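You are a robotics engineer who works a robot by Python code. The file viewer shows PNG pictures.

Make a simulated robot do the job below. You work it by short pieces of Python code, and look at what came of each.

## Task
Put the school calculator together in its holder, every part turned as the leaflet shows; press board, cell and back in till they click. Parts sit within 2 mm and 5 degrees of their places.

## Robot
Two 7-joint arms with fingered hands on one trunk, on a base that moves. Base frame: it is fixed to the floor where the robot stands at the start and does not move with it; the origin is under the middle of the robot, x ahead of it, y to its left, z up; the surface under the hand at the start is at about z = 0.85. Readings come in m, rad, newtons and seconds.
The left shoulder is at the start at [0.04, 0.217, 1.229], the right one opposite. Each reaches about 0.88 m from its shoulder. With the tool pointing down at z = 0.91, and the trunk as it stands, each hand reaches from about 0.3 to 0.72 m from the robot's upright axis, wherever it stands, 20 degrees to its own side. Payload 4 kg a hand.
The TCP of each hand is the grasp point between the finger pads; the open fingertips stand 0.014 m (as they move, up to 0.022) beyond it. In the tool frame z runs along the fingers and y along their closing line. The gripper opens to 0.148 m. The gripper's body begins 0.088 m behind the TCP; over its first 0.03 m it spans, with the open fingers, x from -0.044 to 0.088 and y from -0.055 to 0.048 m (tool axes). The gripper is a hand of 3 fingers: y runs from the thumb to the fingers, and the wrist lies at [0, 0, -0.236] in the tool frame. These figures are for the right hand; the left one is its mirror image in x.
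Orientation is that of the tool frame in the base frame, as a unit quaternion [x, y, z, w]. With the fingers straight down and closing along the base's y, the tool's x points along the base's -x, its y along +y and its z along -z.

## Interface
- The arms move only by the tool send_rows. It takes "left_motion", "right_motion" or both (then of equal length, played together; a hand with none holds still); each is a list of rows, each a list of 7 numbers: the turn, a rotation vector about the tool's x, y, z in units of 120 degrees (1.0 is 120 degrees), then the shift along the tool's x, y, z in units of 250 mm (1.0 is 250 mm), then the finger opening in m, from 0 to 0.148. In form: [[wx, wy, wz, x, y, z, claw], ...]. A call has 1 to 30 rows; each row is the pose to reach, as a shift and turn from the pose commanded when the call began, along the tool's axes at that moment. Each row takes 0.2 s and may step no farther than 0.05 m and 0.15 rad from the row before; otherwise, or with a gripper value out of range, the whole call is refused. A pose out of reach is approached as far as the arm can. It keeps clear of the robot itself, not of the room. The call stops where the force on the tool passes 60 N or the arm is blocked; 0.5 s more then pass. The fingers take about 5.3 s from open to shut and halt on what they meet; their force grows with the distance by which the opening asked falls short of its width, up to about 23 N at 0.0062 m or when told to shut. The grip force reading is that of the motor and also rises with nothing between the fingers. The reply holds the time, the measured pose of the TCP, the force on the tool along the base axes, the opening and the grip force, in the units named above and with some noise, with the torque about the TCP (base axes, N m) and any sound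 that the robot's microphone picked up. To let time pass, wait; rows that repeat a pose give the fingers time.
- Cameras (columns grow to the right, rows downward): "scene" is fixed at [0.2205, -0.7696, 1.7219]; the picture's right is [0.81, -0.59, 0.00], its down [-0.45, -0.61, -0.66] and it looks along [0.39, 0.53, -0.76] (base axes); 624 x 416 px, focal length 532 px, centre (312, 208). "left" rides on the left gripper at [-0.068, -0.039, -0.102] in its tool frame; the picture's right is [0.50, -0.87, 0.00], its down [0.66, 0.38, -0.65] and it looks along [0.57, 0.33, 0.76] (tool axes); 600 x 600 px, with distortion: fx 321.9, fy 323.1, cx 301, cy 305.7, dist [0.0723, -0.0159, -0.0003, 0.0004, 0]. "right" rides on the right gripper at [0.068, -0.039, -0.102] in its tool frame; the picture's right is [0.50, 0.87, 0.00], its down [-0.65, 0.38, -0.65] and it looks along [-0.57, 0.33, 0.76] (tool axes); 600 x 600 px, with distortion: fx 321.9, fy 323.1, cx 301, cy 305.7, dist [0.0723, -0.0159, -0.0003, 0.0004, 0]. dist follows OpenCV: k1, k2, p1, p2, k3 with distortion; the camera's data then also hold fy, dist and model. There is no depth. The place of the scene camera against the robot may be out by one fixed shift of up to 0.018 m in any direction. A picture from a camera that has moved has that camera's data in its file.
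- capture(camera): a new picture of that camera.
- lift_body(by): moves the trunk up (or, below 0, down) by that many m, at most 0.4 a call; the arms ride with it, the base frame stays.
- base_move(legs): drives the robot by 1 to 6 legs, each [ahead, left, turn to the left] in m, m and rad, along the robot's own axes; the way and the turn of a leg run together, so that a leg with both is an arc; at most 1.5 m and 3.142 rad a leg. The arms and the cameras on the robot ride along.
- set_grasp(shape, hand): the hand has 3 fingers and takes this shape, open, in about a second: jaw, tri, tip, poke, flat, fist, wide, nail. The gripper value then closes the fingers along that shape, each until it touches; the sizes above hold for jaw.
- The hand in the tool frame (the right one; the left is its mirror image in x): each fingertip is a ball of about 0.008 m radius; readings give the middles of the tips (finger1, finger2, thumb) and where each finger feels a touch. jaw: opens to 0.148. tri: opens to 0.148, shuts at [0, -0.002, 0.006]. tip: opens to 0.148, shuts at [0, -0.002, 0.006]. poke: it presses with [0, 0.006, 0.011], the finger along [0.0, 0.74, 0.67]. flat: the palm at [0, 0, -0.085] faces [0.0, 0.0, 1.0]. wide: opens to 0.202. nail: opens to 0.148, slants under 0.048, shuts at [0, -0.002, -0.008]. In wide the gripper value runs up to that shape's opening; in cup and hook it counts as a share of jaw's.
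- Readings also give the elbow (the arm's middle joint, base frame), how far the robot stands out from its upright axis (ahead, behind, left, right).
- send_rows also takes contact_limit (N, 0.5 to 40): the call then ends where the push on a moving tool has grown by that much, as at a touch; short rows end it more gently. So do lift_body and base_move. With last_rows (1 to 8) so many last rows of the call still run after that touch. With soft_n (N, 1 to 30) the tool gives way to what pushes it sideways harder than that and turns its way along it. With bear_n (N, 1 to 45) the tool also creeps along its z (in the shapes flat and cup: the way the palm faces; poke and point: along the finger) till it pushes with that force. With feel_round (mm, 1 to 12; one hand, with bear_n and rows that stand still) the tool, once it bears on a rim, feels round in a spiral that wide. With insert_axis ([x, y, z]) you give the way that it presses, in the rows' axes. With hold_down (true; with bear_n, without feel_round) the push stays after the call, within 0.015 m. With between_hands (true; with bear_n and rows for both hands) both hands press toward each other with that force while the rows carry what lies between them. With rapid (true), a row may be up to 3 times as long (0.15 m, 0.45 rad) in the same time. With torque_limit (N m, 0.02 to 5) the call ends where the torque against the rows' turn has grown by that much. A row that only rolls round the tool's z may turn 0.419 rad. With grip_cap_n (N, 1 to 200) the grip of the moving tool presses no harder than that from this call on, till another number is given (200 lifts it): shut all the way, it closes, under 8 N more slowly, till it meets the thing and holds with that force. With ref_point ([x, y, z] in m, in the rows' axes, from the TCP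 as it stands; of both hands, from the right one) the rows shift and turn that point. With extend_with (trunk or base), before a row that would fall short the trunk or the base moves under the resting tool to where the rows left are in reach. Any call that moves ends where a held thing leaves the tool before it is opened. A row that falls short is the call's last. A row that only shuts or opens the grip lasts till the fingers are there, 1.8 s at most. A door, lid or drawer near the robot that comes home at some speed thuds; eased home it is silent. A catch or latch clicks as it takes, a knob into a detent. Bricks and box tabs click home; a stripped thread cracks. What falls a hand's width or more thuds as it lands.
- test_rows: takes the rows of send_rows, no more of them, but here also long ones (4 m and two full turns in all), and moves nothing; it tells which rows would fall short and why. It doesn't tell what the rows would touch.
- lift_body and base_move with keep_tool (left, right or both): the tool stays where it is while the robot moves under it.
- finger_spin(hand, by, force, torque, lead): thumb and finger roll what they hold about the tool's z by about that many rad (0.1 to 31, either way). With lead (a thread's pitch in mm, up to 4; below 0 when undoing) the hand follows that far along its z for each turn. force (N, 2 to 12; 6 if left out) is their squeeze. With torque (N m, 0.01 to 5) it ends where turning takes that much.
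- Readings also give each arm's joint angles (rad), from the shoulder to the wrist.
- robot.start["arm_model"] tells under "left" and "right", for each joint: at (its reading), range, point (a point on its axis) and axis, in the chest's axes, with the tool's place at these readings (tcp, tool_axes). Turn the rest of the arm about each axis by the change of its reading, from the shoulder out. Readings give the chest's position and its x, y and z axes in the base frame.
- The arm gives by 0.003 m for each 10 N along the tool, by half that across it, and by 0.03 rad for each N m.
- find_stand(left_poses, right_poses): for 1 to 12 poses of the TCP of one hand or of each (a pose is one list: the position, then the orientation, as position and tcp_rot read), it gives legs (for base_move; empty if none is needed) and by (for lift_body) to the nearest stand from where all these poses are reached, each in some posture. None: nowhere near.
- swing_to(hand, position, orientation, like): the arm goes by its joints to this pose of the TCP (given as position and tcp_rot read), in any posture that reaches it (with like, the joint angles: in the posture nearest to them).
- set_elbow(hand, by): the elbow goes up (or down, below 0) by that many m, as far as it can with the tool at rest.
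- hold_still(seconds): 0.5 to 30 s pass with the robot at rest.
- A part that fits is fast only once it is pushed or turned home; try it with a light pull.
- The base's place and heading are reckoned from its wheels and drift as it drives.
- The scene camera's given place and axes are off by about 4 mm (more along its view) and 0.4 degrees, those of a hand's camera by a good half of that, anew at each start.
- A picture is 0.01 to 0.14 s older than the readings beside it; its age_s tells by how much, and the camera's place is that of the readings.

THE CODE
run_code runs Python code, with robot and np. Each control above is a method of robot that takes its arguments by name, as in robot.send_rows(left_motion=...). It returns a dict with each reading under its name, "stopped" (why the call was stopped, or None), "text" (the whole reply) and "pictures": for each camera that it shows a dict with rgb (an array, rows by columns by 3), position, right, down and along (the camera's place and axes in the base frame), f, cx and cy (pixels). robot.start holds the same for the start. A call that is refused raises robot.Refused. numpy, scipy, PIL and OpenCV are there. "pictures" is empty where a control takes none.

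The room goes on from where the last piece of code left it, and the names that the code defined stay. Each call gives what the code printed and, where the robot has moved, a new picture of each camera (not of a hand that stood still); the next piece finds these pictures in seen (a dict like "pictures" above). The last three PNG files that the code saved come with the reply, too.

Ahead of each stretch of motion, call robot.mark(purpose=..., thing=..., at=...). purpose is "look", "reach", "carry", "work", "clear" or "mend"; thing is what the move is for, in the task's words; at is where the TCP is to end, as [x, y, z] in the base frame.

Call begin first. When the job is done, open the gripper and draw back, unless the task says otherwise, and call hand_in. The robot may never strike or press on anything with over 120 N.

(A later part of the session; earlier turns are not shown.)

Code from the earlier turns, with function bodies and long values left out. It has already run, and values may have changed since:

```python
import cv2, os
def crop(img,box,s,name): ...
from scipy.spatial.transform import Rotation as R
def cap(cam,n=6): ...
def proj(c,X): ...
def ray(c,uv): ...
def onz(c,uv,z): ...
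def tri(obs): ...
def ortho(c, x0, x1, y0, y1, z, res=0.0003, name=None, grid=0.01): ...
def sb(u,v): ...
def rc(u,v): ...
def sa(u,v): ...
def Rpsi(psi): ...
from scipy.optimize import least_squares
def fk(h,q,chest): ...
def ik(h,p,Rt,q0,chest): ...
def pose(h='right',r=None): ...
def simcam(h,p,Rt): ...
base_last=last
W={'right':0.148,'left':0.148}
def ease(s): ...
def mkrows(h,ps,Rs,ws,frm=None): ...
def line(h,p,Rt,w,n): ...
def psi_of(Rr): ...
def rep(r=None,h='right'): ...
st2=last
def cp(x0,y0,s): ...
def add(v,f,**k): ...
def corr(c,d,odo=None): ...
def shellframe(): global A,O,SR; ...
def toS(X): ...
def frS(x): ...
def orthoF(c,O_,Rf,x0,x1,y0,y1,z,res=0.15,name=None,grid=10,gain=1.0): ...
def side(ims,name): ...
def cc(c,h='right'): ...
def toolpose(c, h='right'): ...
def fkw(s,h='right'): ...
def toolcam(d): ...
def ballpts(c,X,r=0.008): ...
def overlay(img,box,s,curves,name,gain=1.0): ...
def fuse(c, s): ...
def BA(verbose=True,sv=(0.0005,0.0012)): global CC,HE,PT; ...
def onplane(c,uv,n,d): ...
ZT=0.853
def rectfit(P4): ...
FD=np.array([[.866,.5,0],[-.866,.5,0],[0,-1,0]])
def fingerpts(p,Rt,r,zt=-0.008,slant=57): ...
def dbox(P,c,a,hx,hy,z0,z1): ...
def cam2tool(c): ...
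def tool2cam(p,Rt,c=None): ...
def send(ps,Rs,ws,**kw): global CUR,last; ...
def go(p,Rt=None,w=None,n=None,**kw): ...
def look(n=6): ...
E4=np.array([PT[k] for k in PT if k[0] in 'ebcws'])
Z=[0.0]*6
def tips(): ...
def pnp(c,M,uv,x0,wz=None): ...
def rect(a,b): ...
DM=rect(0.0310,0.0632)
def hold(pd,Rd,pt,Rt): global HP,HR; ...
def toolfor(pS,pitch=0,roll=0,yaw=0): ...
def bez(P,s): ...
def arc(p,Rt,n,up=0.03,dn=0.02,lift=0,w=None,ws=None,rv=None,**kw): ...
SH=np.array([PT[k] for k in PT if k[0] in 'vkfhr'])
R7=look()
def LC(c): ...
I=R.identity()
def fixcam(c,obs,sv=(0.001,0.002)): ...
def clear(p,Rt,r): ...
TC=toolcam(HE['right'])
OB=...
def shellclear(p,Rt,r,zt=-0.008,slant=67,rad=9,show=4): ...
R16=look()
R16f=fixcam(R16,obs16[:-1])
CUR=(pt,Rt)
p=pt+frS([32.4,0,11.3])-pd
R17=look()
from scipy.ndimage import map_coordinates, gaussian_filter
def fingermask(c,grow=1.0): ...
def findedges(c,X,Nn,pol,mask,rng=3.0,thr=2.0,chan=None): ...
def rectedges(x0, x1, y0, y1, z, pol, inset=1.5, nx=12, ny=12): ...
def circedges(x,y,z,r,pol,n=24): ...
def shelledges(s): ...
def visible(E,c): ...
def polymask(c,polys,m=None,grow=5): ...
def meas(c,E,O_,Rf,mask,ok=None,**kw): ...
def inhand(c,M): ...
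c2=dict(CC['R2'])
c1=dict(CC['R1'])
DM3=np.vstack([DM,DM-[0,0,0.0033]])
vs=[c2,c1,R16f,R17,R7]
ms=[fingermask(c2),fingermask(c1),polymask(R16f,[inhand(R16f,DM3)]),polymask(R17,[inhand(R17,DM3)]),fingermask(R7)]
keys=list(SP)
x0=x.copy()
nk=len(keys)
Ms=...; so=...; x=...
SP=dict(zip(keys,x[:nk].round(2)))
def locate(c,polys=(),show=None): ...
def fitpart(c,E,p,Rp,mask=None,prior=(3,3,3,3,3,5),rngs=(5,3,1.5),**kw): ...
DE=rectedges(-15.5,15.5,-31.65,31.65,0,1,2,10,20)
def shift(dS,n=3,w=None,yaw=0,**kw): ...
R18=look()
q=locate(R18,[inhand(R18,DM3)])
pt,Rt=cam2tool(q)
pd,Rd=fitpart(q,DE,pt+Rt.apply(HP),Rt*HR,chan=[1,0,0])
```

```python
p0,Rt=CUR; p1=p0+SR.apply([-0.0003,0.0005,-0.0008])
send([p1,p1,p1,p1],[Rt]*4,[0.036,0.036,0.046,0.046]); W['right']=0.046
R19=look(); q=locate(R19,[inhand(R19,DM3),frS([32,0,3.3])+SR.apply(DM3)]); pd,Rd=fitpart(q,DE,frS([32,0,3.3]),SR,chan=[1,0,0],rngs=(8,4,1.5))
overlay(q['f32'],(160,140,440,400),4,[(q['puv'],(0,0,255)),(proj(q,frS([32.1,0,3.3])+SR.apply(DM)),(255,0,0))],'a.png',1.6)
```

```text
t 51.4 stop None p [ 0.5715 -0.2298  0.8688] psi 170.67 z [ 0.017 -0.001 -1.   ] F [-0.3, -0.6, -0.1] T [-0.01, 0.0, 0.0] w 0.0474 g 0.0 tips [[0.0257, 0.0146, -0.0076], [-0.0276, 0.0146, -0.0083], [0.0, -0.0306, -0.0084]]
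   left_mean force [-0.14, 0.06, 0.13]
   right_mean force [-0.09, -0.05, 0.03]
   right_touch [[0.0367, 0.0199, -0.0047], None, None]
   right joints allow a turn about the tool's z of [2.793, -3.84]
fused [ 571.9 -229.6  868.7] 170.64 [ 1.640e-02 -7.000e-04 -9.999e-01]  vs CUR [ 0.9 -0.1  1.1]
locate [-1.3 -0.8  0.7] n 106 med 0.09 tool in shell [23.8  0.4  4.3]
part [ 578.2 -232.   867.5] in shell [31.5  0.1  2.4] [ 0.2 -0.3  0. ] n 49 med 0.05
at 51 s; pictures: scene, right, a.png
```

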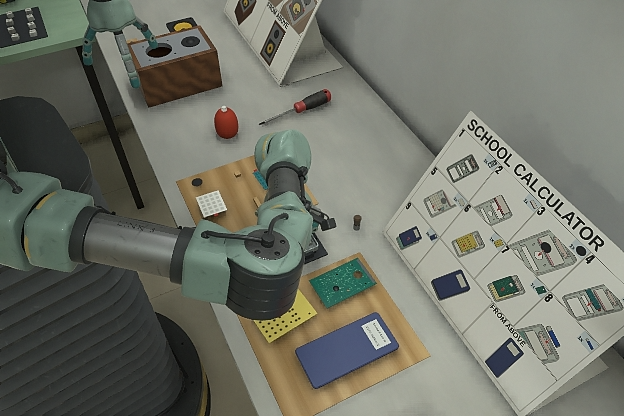

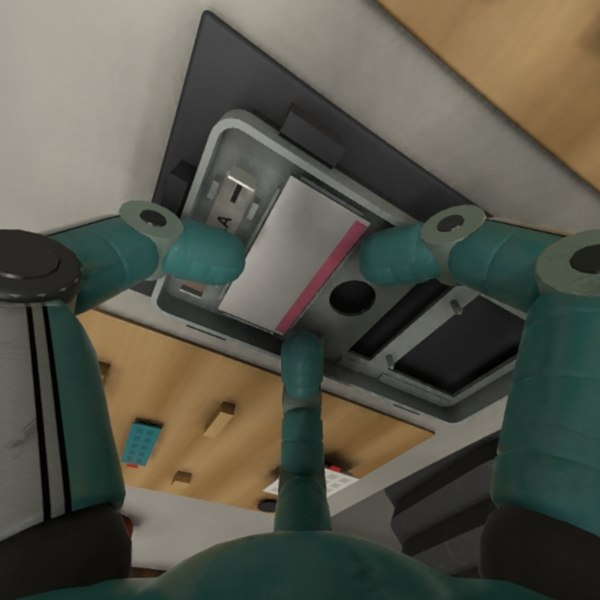

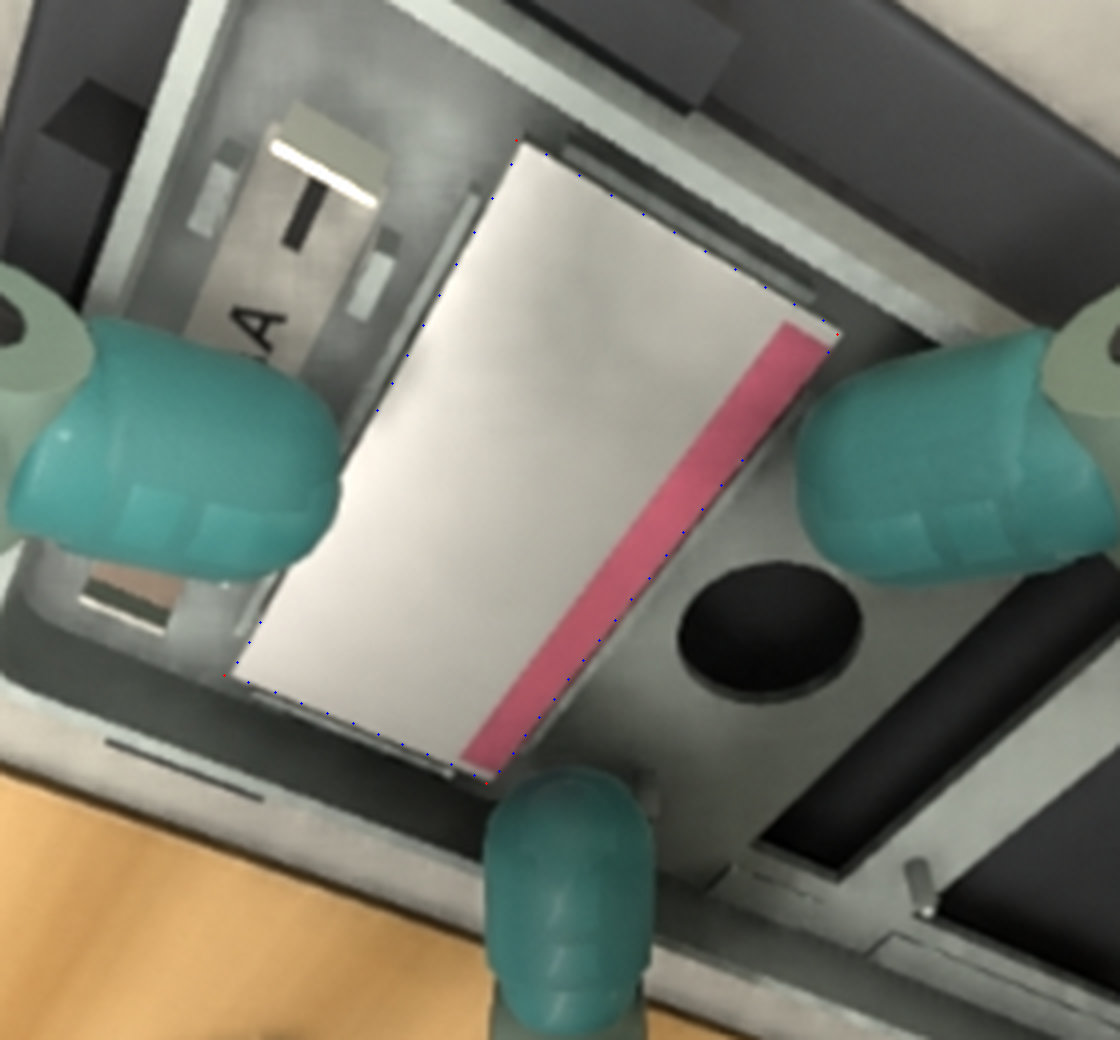

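```python
CUR=(cam2tool(q)[0],toolpose(R19['nom'])[1])
G=np.r_[PT['disc'][:2],ZT]; Rg=Rpsi(140); clear(G,Rg,0.025)
robot.mark(purpose="reach",thing="round key",at=[float(x) for x in G])
arc(G+[0,0,0.009],Rg,18,up=0.02,dn=0.04,lift=2,w=0.034,ws=[0.046]*3)
R20=look()
overlay(R20['f32'],(130,110,480,420),3.3,[(proj(R20,E4),(255,0,0)),(proj(R20,PT['disc']),(255,0,0))]+tips(),'a.png',1.6)
```

```text
white [np.float64(24.9), np.float64(66.1), np.float64(20.0)] smallblk 33.1 blk 83.4 teal 70.7 disc 1.4 low [np.float64(8.0), np.float64(8.0), np.float64(8.0)]
t 56.8 stop None p [0.5058 0.0315 0.8621] psi 139.80 z [ 0.003 -0.007 -1.   ] F [0.9, -0.8, -0.1] T [0.02, -0.01, 0.0] w 0.0329 g 0.1 tips [[0.022, 0.0122, -0.0079], [-0.0208, 0.0112, -0.008], [0.0003, -0.0251, -0.008]]
   right joints allow a turn about the tool's z of [1.571, -5.061]
fused [505.6  30.9 861.9] 139.81 [ 0.0022 -0.0061 -1.    ]  vs CUR [ 1.2 -1.3 -0.1]
at 57 s; pictures: scene, right, a.png
```

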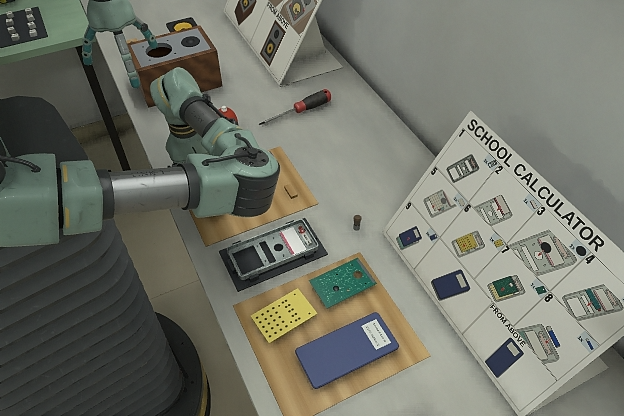

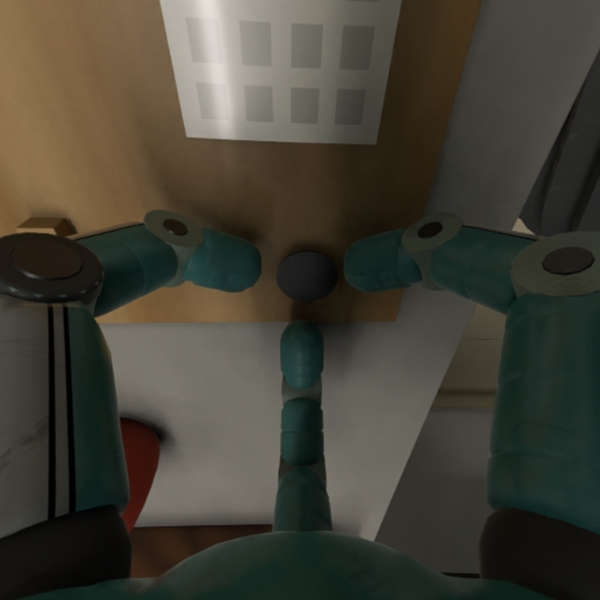

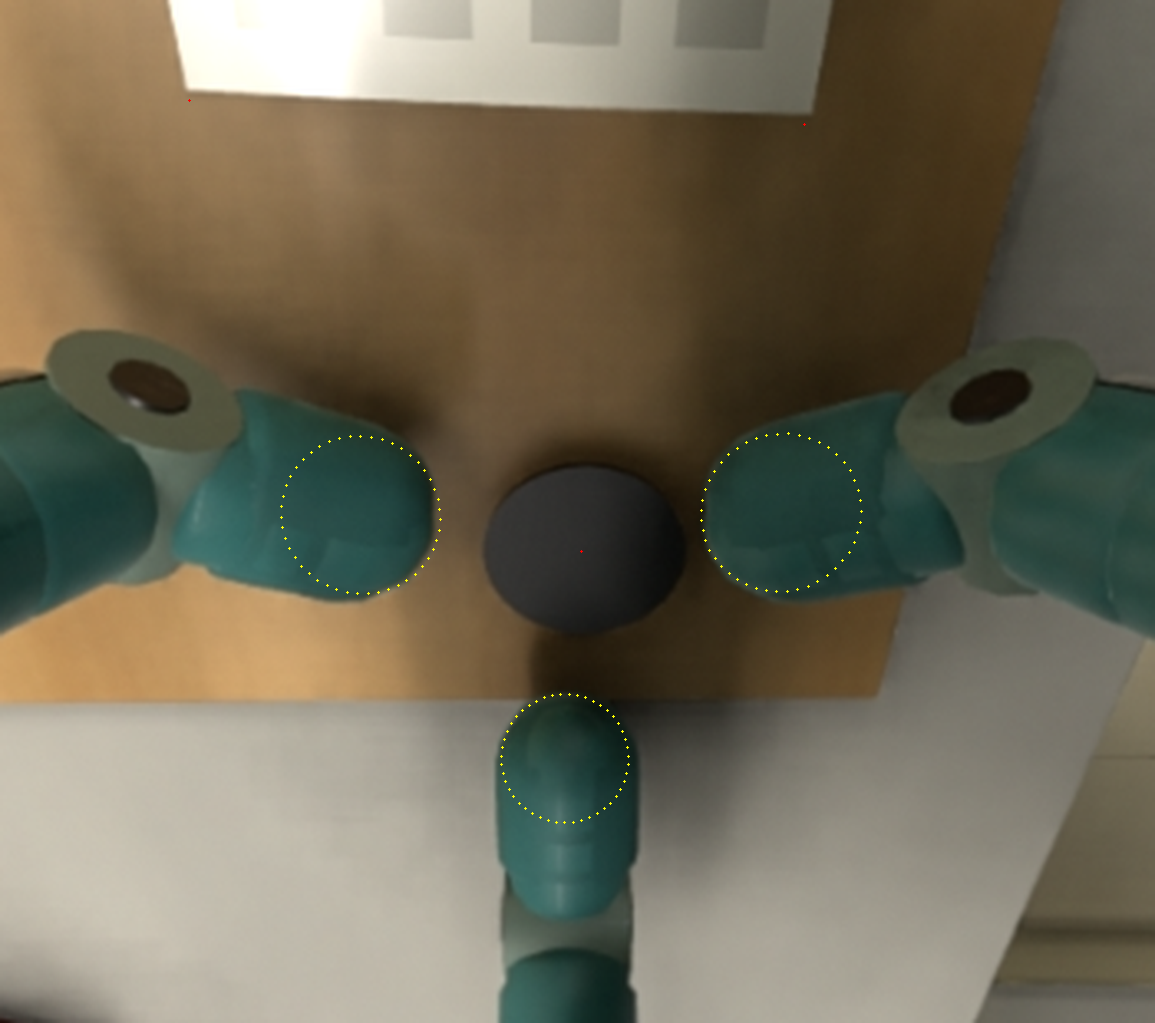

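```python
CE=circedges(0,0,0,11.7,-1,48)
idx,uv,n=meas(R20,CE,PT['disc'],I,None,rng=4,chan=[1,0,-1])
Pc=np.array([onz(R20,u,0.857) for u in uv])
so=least_squares(lambda x:(np.linalg.norm(Pc[:,:2]-x[:2],axis=1)-x[2])*1000,np.r_[PT['disc'][:2],0.0117],loss='cauchy',f_scale=0.3); print(so.x,len(uv),np.std(so.fun))
RD=so.x[2]; G=np.r_[so.x[:2],ZT]; CUR=(cam2tool(R20)[0],Rg)
send([G+[0,0,0.004]]+[G+[0,0,-0.0003]]*4,[Rg]*5,[0.034]*5,bear_n=2)
last=robot.send_rows(right_motion=[Z+[0.015]]*2,bear_n=2,grip_cap_n=4); rep(); W['right']=0.015
R21=look()
overlay(R21['f32'],(170,160,430,380),4,tips(),'a.png',1.8)
```

```text
[0.50414284 0.0325546  0.01234757] 48 0.11407202380075032
t 58.0 stop None p [0.5039 0.0334 0.852 ] psi 139.80 z [ 0.004 -0.005 -1.   ] F [0.9, -0.6, 3.7] T [-0.03, 0.02, 0.0] w 0.0346 g 0.1 tips [[0.0216, 0.0123, -0.0087], [-0.0208, 0.0112, -0.008], [0.0003, -0.0251, -0.008]]
   left_mean force [0.07, 0.07, 0.1]
   right_mean force [-0.38, -0.54, 4.39]
   right_touch [[0.0167, 0.0116, -0.0005], [-0.0168, 0.0106, -0.0001], [0.0001, -0.0242, 0.0003]]
   right joints allow a turn about the tool's z of [1.571, -5.236]
t 59.3 stop None p [0.5035 0.0334 0.8524] psi 139.80 z [ 0.004 -0.005 -1.   ] F [0.2, 0.4, 2.6] T [0.0, -0.03, -0.03] w 0.021 g 4.1 tips [[0.0147, 0.0089, -0.0093], [-0.0146, 0.0087, -0.0087], [-0.0007, -0.0184, -0.009]]
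   left_mean force [-0.42, -0.37, 0.02]
   right_mean force [-0.79, -0.07, 2.31]
   right_touch [[0.0089, 0.0063, -0.0036], [-0.0095, 0.0055, -0.0049], [0.0006, -0.0129, -0.0046]]
   right joints allow a turn about the tool's z of [1.571, -5.236]
fused [503.8  33.3 852.7] 139.78 [ 0.0033 -0.0053 -1.    ]  vs CUR [-0.3  0.8 -0. ]
at 59 s; pictures: scene, right, a.png
```

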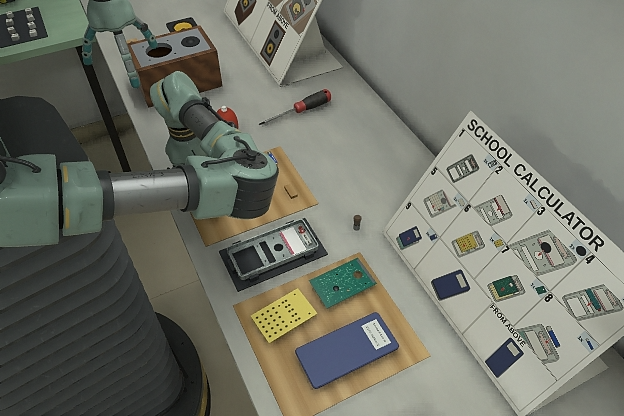

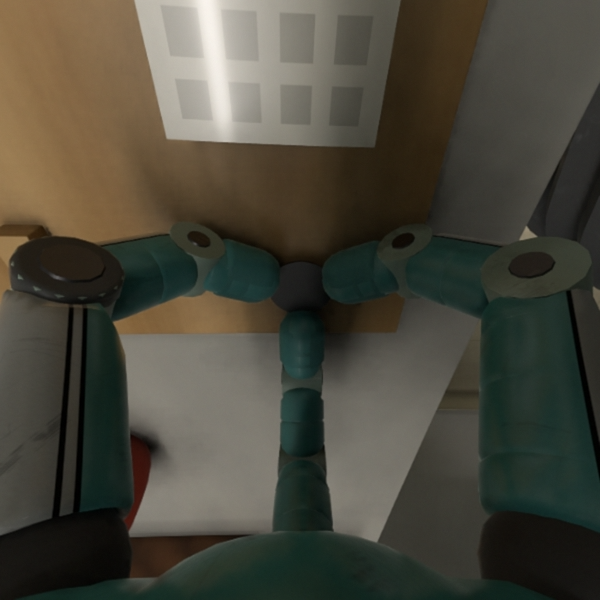

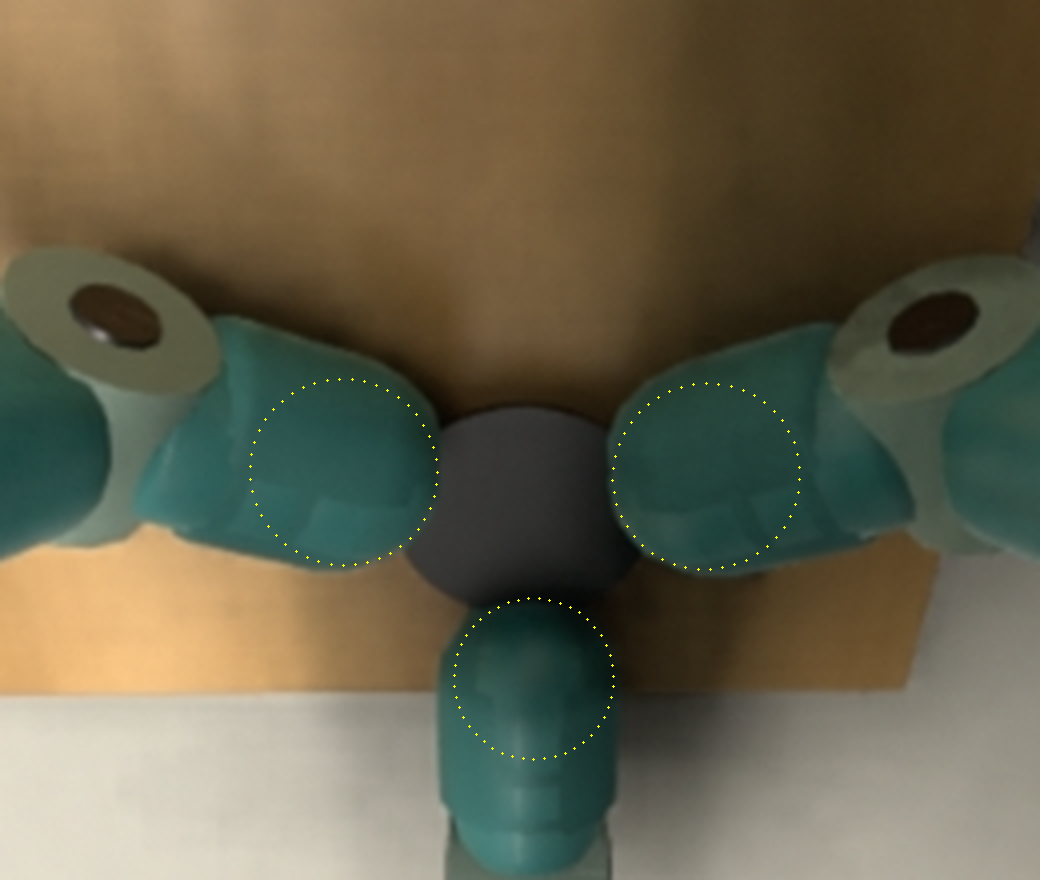

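```python
CUR=(cam2tool(R21)[0],Rg)
Rk=Rpsi(120+A); print(shellclear(frS([0,0,2]),Rk,0.022))
robot.mark(purpose="carry",thing="round key",at=[float(x) for x in frS([0,0,2])])
arc(frS([0,0,10]),Rk,18,up=0.02,dn=0.028,lift=3)
R22=look()
HP=np.array([0,0,-0.0045]); HR=I; CM=np.array([[RD*np.cos(a),RD*np.sin(a),z] for a in np.arange(16)*np.pi/8 for z in(0,0.004)])
q=locate(R22,[inhand(R22,CM),frS([32,0,3.3])+SR.apply(DM3)])
overlay(q['f32'],(130,110,480,420),3.3,[(q['uv'],(255,0,0))],'a.png',1.7)
```

```text
([('left', -1.1), ('right', -1.1), ('pinFL', 1.7), ('pinFR', 1.7)], [[-22.0, 0.0, 10.0], [11.0, 19.1, 10.0], [11.0, -19.1, 10.0]])
t 64.9 stop None p [ 0.5466 -0.2257  0.8759] psi 110.15 z [ 0.003 -0.004 -1.   ] F [-0.6, -0.3, 0.3] T [0.01, 0.0, -0.04] w 0.0163 g 3.6 tips [[0.0124, 0.0068, -0.0088], [-0.0132, 0.0086, -0.009], [-0.0006, -0.0162, -0.0091]]
   right_touch [[0.0103, 0.0051, -0.0015], [-0.0096, 0.005, -0.0025], [0.0003, -0.0133, -0.0021]]
   right joints allow a turn about the tool's z of [1.745, -5.061]
fused [ 546.  -226.4  875.3] 110.16 [ 0.0014 -0.0046 -1.    ]  vs CUR [-1.1  0.3  0.3]
locate [ 0.7 -0.6 -0.4] n 122 med 0.16 tool in shell [-0.3 -0.4  9.9]
at 65 s; pictures: scene, right, a.png
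```

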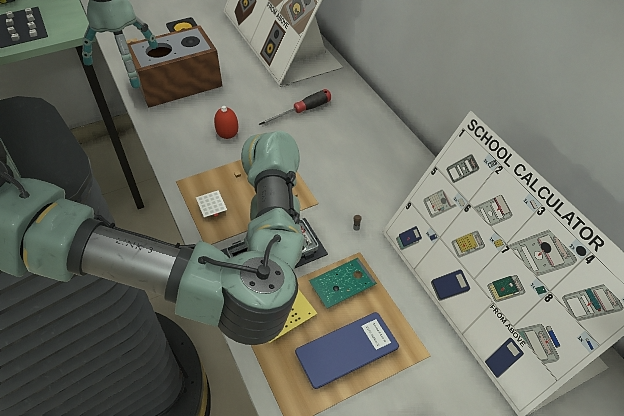

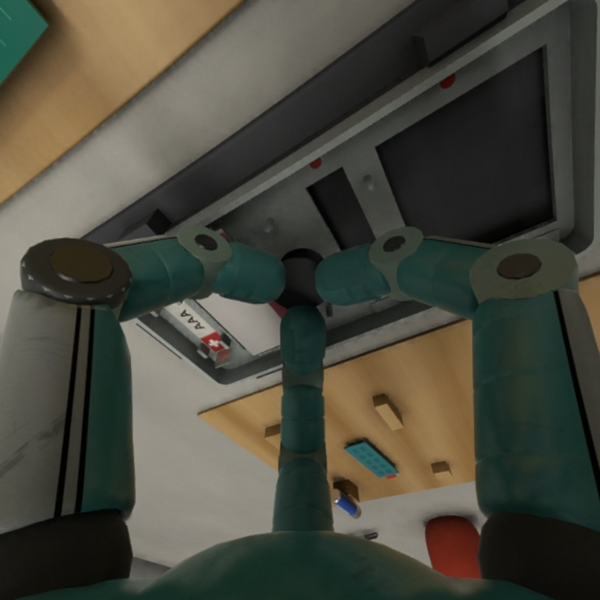

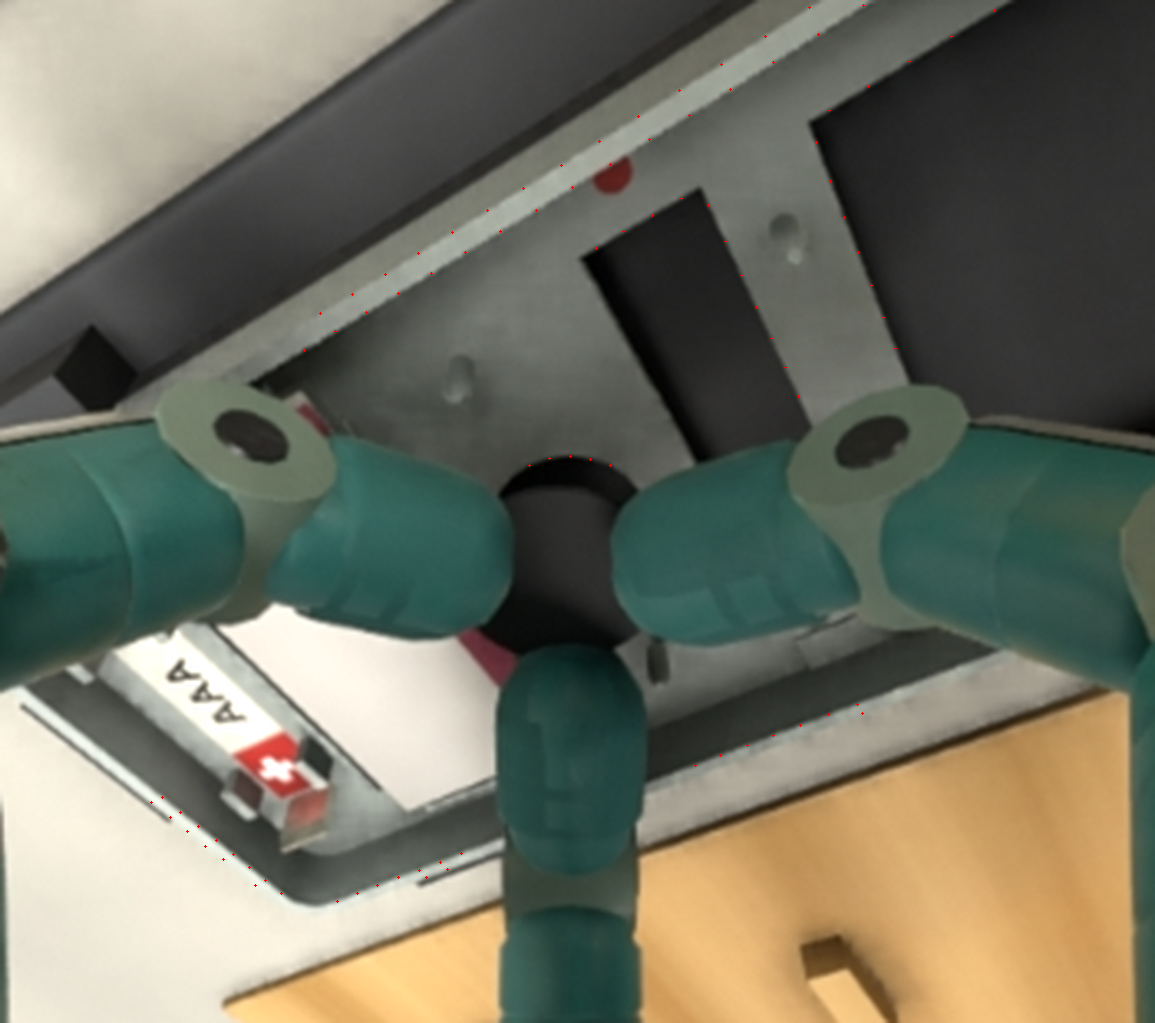

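```python
f=cp(130,110,3.3)
pt,Rt=cam2tool(q)
for zz in(0.002,0.003):
    Pc=np.array([onz(q,f(*u),pt[2]+zz) for u in((560,486),(520,493),(605,497),(483,633),(500,646),(517,653),(617,647),(635,634))])
    so=least_squares(lambda x:(np.linalg.norm(Pc[:,:2]-x[:2],axis=1)-x[2])*1000,np.r_[pt[:2],0.0117]); print(toS(np.r_[so.x[:2],pt[2]+zz]).round(2),so.x[2],so.fun.round(1))
overlay(q['f32'],(255,235,350,325),10,[(proj(q,[np.r_[so.x[:2]+so.x[2]*np.array([np.cos(a),np.sin(a)]),pt[2]+zz] for a in np.arange(40)*np.pi/20]),(255,0,0))],'a.png',2.5)
```

```text
[ 0.87 -1.1  11.9 ] 0.012406631380013541 [ 0.2 -0.  -0.1 -0.1  0.1  0.   0.1 -0.1]
[ 0.48 -1.75 12.9 ] 0.012280234562506627 [ 0.2 -0.  -0.1 -0.1  0.1  0.   0.1 -0.1]
at 65 s; pictures: a.png
```

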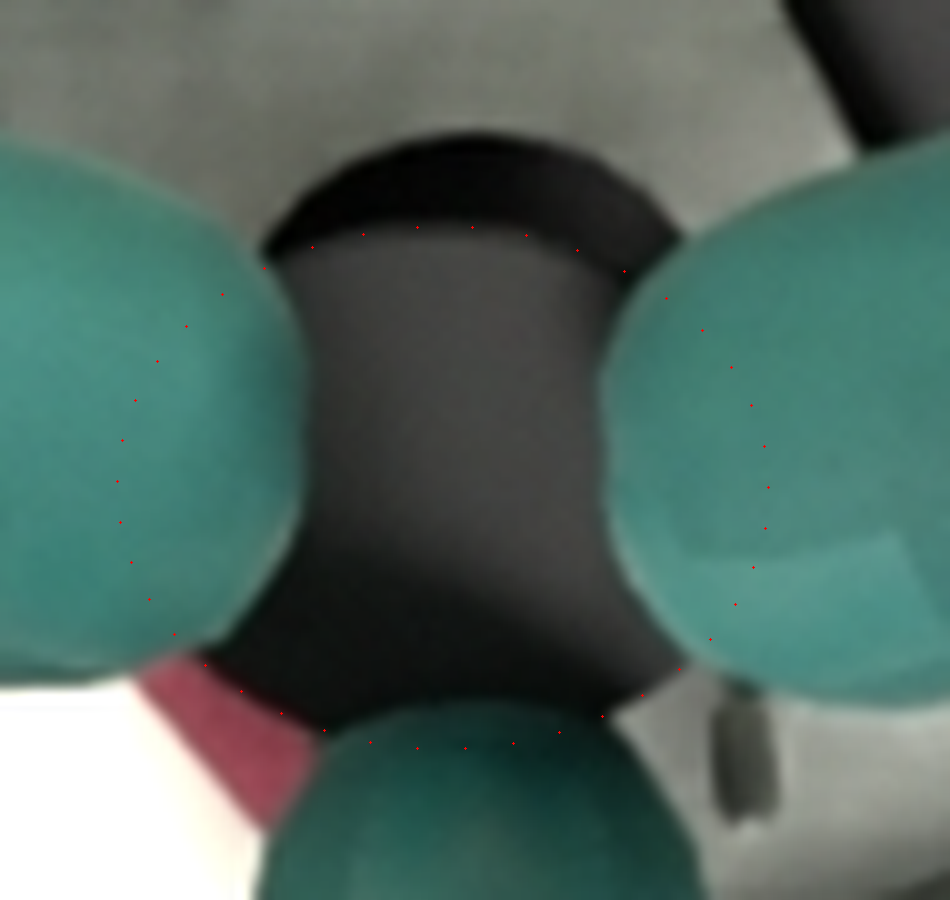

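```python
CUR=(pt,Rk)
p1=pt+SR.apply([-0.0007,0.0012,0])
send([p1+[0,0,-z] for z in(.003,.0055,.0072,.0085)],[Rk]*4,[0.015]*4,contact_limit=1.5)
R23=look(); q=locate(R23,[inhand(R23,CM),frS([32,0,3.3])+SR.apply(DM3)])
pt,Rt=cam2tool(q)
circ=lambda c,r:[frS([c[0]+r*np.cos(a),c[1]+r*np.sin(a),c[2]]) for a in np.arange(40)*np.pi/20]
overlay(q['f32'],(255,235,350,325),10,[(proj(q,circ([0,0,toS(pt)[2]+2],12.35)),(255,0,0))],'a.png',2.5)
```

```text
t 66.1 stop None p [ 0.546  -0.2254  0.8672] psi 110.15 z [ 0.003 -0.004 -1.   ] F [-0.1, 0.1, -0.2] T [0.01, -0.02, 0.05] w 0.0163 g 3.7 tips [[0.0124, 0.0068, -0.0088], [-0.0132, 0.0086, -0.009], [-0.0006, -0.0162, -0.0091]]
   right_touch [[0.0102, 0.0051, -0.0031], [-0.0105, 0.0045, -0.0021], [0.0006, -0.0127, -0.0019]]
   right joints allow a turn about the tool's z of [1.745, -5.061]
fused [ 546.  -226.3  866.4] 110.12 [ 0.0015 -0.0051 -1.    ]  vs CUR [-0.2 -0.5 -0.1]
locate [ 0.9  0.3 -0.1] n 108 med 0.19 tool in shell [-0.3  0.7  1.2]
at 66 s; pictures: scene, right, a.png
```

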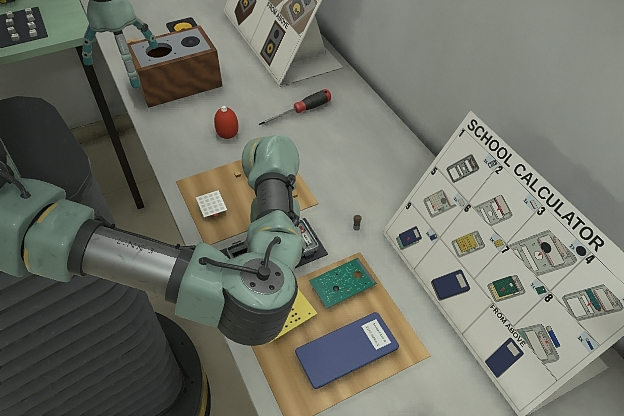

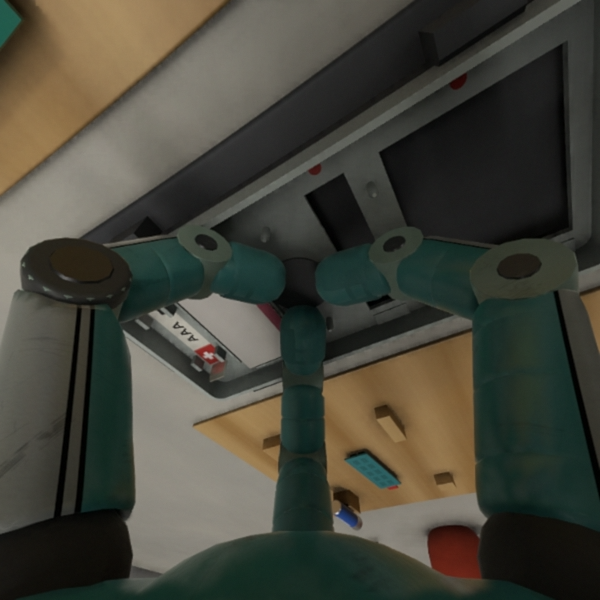

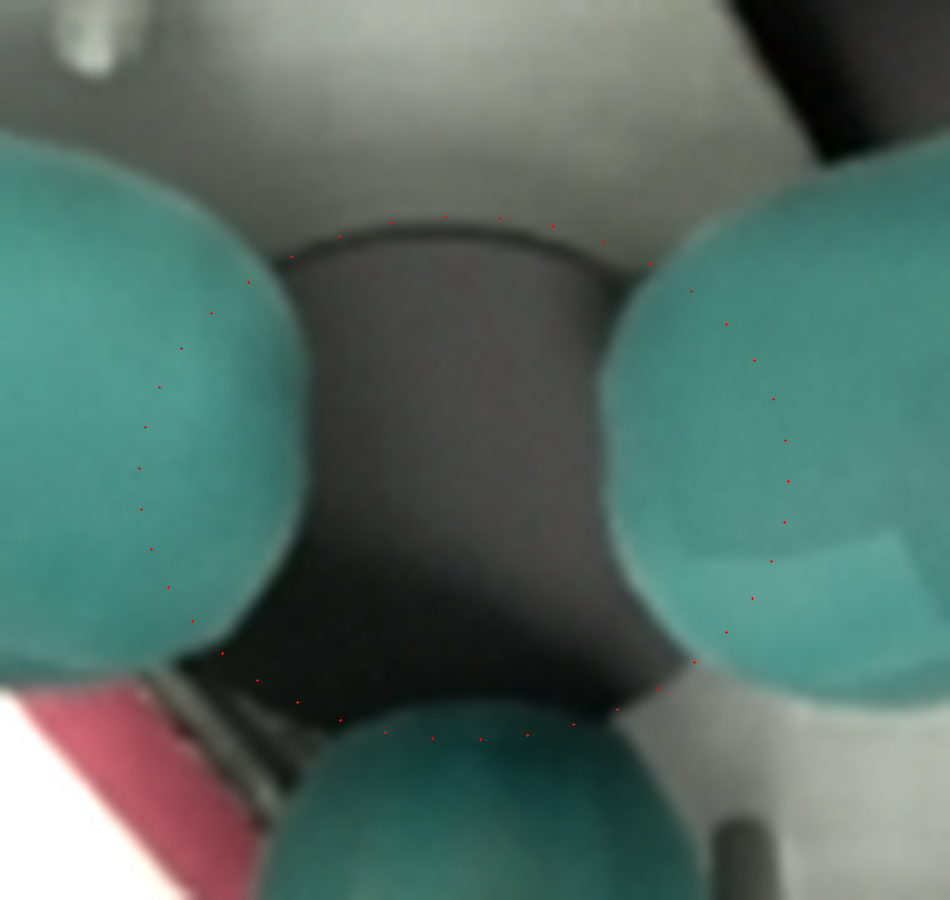

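```python
robot.mark(purpose="clear",thing="round key",at=[float(x) for x in frS([0,0,20])])
p0,Rt=CUR; p1=p0+SR.apply([-0.0005,0,0])
send([p1,p1,p1+[0,0,.0005],p1+[0,0,.002],p1+[0,0,.006],p1+[0,0,.012],p1+[0,0,.02]],[Rt]*7,[0.015,0.028,0.028,0.030,0.036,0.036,0.036]); W['right']=0.036
R24=look(); q=locate(R24,[frS([0,0,0])+CM,frS([32,0,3.3])+SR.apply(DM3)])
CE=circedges(0,0,0,12.35,-1,48); pk,Rk_=fitpart(q,CE,frS([0,0,1]),SR,prior=(3,3,1,5,5,.01))
overlay(q['f32'],(230,190,380,340),7,[(proj(q,circ([0,0,1],12.35)),(255,0,0))],'a.png',2)
```

```text
t 68.8 stop None p [ 0.5463 -0.2261  0.8853] psi 110.15 z [ 0.001 -0.006 -1.   ] F [0.5, 0.6, 0.6] T [-0.02, 0.02, 0.0] w 0.037 g 0.1 tips [[0.022, 0.0131, -0.0078], [-0.0225, 0.0126, -0.0083], [0.0005, -0.0275, -0.0087]]
   right_touch [None, None, [0.0003, -0.0241, -0.0014]]
   right joints allow a turn about the tool's z of [1.745, -5.061]
fused [ 547.2 -226.2  885.3] 110.05 [ 7.e-04 -6.e-03 -1.e+00]  vs CUR [ 1.4 -0.6 -1.1]
locate [0.3 0.  0.4] n 165 med 0.15 tool in shell [ 0.3  0.6 20.7]
part [ 550.  -226.4  866. ] in shell [2.8 0.8 1. ] [-13.4 -15.    1.8] n 22 med 0.25
at 69 s; pictures: scene, right, a.png
```

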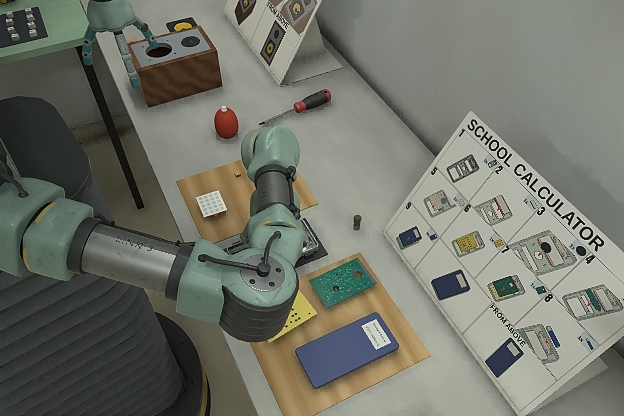

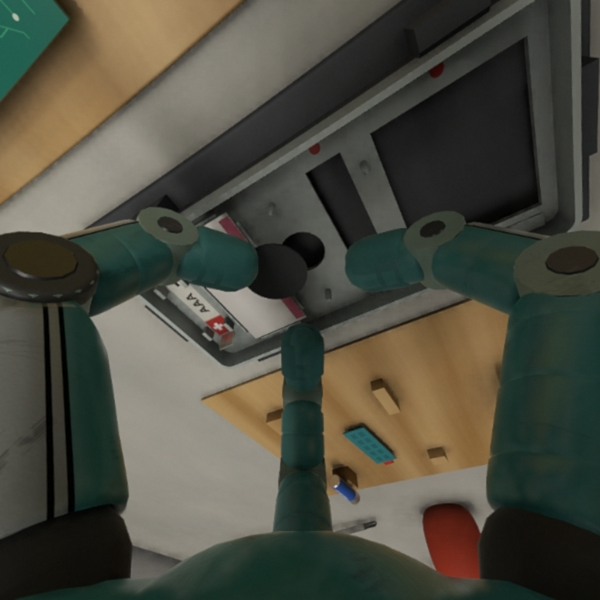

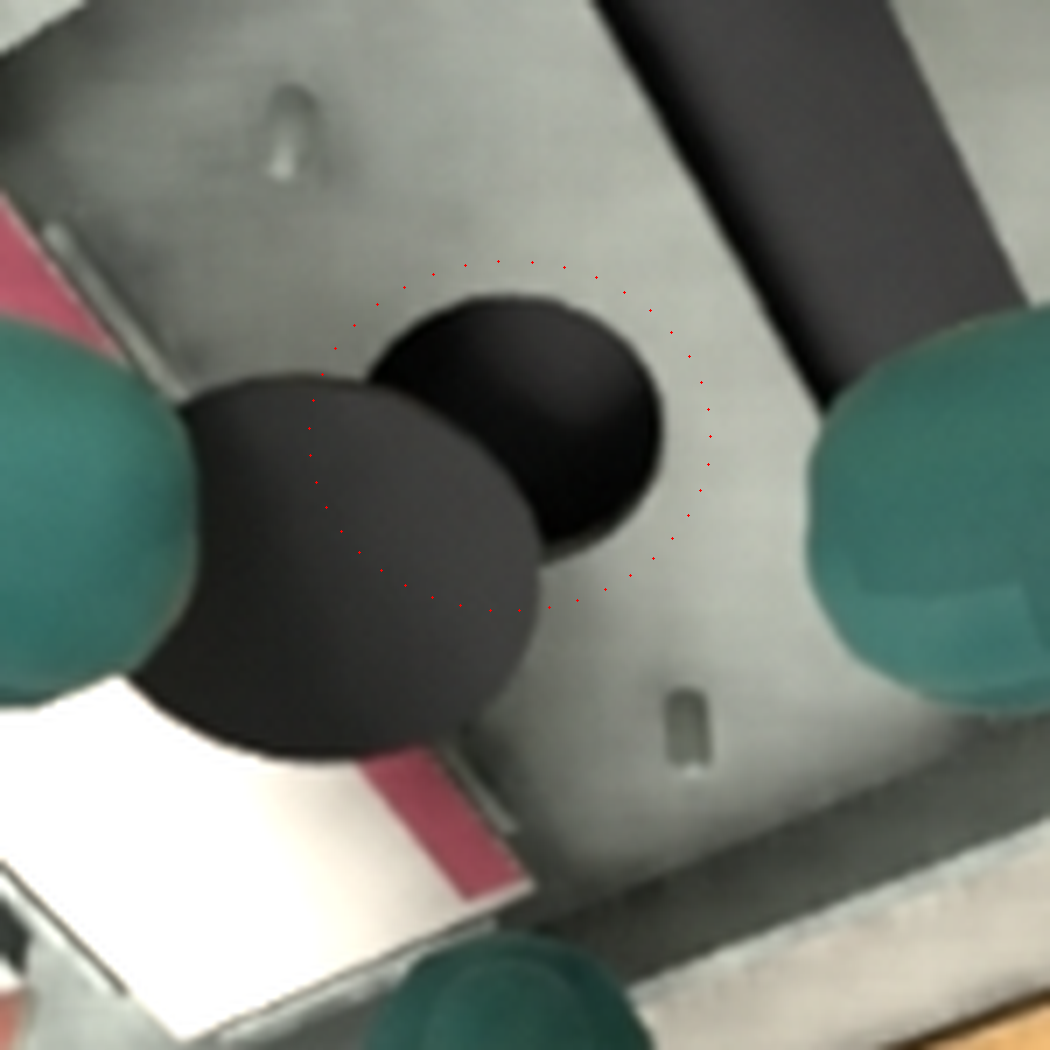

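```python
f=cp(230,190,7); pt,Rt=cam2tool(q)
uvs=[f(*u) for u in((190,401),(240,380),(300,373),(365,383),(440,412),(500,462),(540,545),(538,600),(512,672),(470,720),(420,747),(340,762),(260,754),(190,726),(135,685))]
for zz in(0.001,0.002,0.003):
    Pc=np.array([onz(q,u,pt[2]+zz) for u in uvs])
    so=least_squares(lambda x:(np.linalg.norm(Pc[:,:2]-x[:2],axis=1)-x[2])*1000,np.r_[pt[:2],0.0117]); c_=np.r_[so.x[:2],pt[2]+zz]; print(toS(c_).round(2),(Rt.inv().apply(c_-pt)*1000).round(1),so.x[2],so.fun.std())
def fun(x):
    n=R.from_euler('xy',x[3:5]).apply([0,0,1]); Pc=np.array([onplane(q,u,n,n@x[:3]) for u in uvs]); return (np.linalg.norm(Pc-x[:3],axis=1)-0.01235)*1000
so=least_squares(fun,np.r_[c_,0,0],x_scale=.001); print(toS(so.x[:3]),np.degrees(so.x[3:]),(Rt.inv().apply(so.x[:3]-pt)*1000).round(1),so.fun.std())
print(last['right_joint angles'])
```

```text
[ 6.93 -9.13 21.67] [ -0.9 -11.7  -1. ] 0.012399916944702046 0.122615987942456
[ 6.49 -9.69 22.67] [ -0.2 -12.   -2. ] 0.012274958845850188 0.12138034569144006
[  6.05 -10.24  23.67] [  0.4 -12.2  -3. ] 0.012150000743543252 0.12014470344042746
[ 7.45114872 -8.31077531 20.23934818] [ 1.59843039 -1.60013146] [ -1.8 -11.2   0.5] 0.08738954556823993
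[1.22, 0.911, -1.438, 1.948, -2.409, 1.834, 1.674]
at 69 s; pictures: none, as the robot has not moved
```

```python
CUR=(pt,toolpose(R24['nom'])[1])
Rk2=Rpsi(120+A)*R.from_euler('y',-4,degrees=True); HP=np.array([-0.0009,-0.0044,-0.0012])
p=frS([0,0,5.5])-Rk2.apply(HP)
robot.mark(purpose="mend",thing="round key",at=[float(x) for x in p-[0,0,0.004]])
go(p,Rk2,0.023,n=6)
R25=look(); q=locate(R25,[frS([0,0,2])+CM,frS([32,0,3.3])+SR.apply(DM3)]); pt,Rt=cam2tool(q)
def tcirc(HP,r=0.01235): return proj(TC,[HP+[r*np.cos(a),r*np.sin(a),0] for a in np.arange(40)*np.pi/20])
print(toS(pt+Rt.apply(HP)))
overlay(q['f32'],(245,235,350,330),10,[(tcirc(HP),(255,0,0))],'a.png',2.5)
```

```text
t 70.5 stop None p [ 0.544  -0.2225  0.8691] psi 110.06 z [ 0.062  0.027 -0.998] F [-0.3, -0.3, -0.2] T [0.01, -0.01, 0.01] w 0.0213 g 0.0 tips [[0.0163, 0.0088, -0.0084], [-0.0155, 0.0092, -0.0075], [-0.0001, -0.0206, -0.0085]]
   right_touch [None, None, [-0.0002, -0.0166, -0.0014]]
   right joints allow a turn about the tool's z of [1.571, -5.236]
fused [ 543.6 -222.6  868.9] 110.07 [ 0.0626  0.0272 -0.9977]  vs CUR [-1.3  0.3 -0.4]
locate [0.3 0.2 0.4] n 110 med 0.16 tool in shell [-4.   3.7  4.3]
[-1.06692915  0.33930719  5.49102388]
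at 71 s; pictures: scene, right, a.png
```

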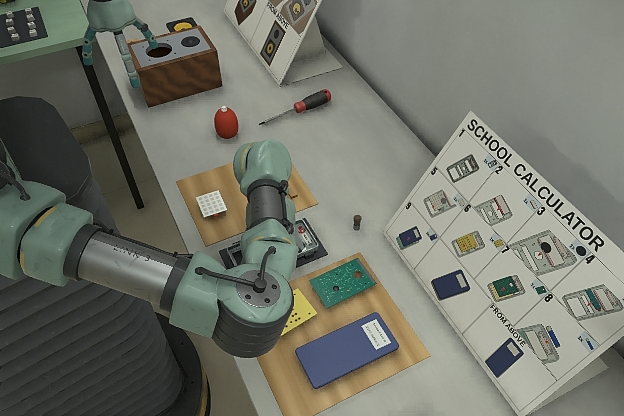

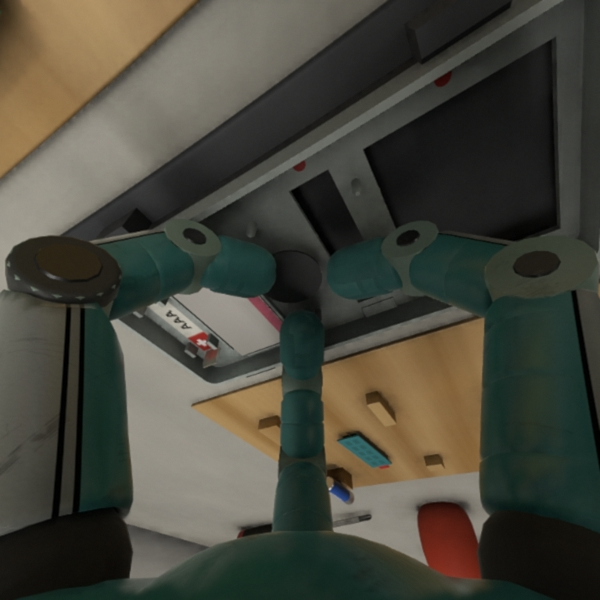

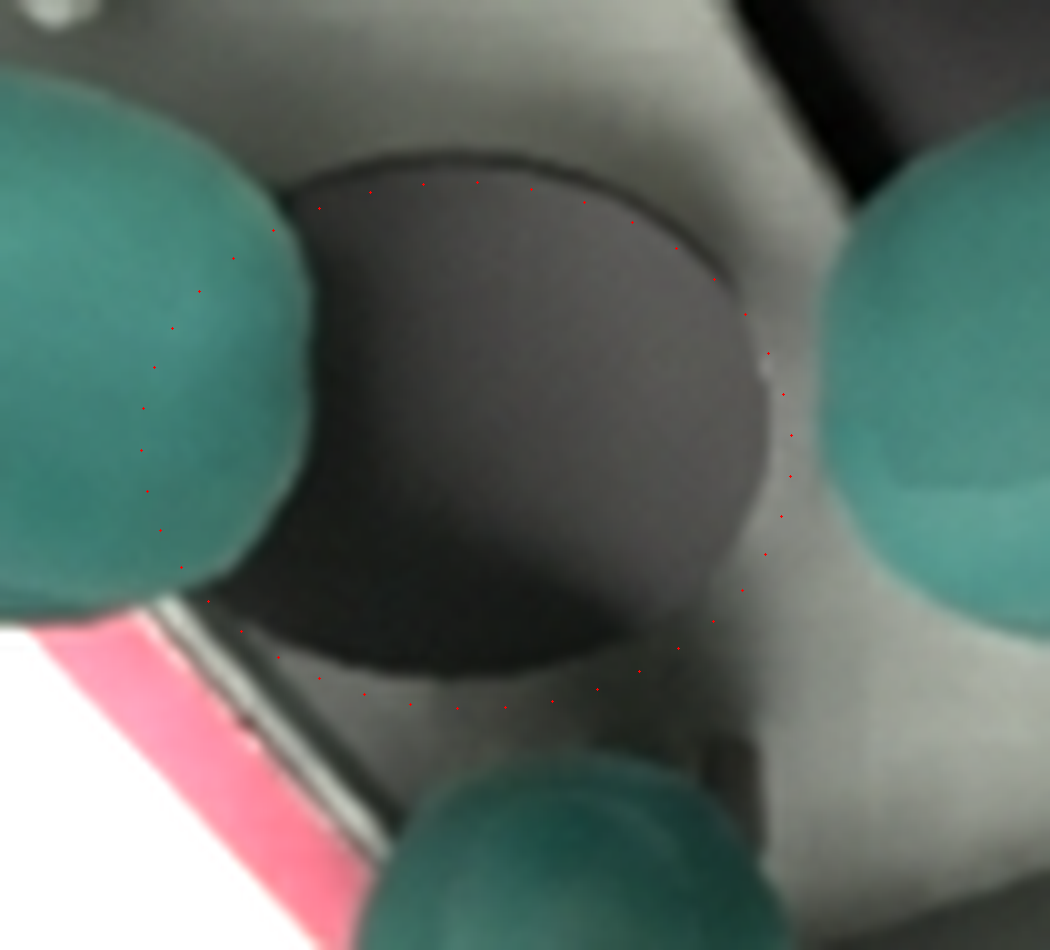

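```python
p0,Rt=CUR; p1=p0+SR.apply([0.0009,0.001,0])
send([p1+[0,0,-.0005],p1+[0,0,-.002]]+[p1+[0,0,-.0035]]*4,[Rt]*6,[0.023]*6,bear_n=1.5)
R26=look(); q=locate(R26,[frS([0,0,2])+CM,frS([32,0,3.3])+SR.apply(DM3)]); pt,Rt=cam2tool(q)
overlay(q['f32'],(245,235,350,330),10,[(proj(q,circ([0,0,1.5],12.35)),(255,0,0))],'a.png',2.5)
```

```text
t 71.9 stop None p [ 0.5441 -0.2209  0.8661] psi 110.18 z [ 0.064  0.028 -0.998] F [-0.5, -0.2, 1.3] T [-0.01, -0.07, 0.01] w 0.0222 g 0.0 tips [[0.0163, 0.0088, -0.0084], [-0.0169, 0.0089, -0.0086], [0.0003, -0.0187, -0.0091]]
   left_mean force [0.19, 0.06, 0.2]
   right_mean force [0.65, 0.16, 2.36]
   right_touch [None, [-0.0271, 0.019, -0.0053], [-0.0003, -0.0163, -0.0013]]
   right joints allow a turn about the tool's z of [1.571, -5.236]
fused [ 544.2 -220.9  866. ] 110.16 [ 0.0647  0.0285 -0.9975]  vs CUR [-1.7  1.1  0.2]
locate [ 1.2  0.  -0.4] n 104 med 0.18 tool in shell [-2.7  5.5  0.6]
at 72 s; pictures: scene, right, a.png
```

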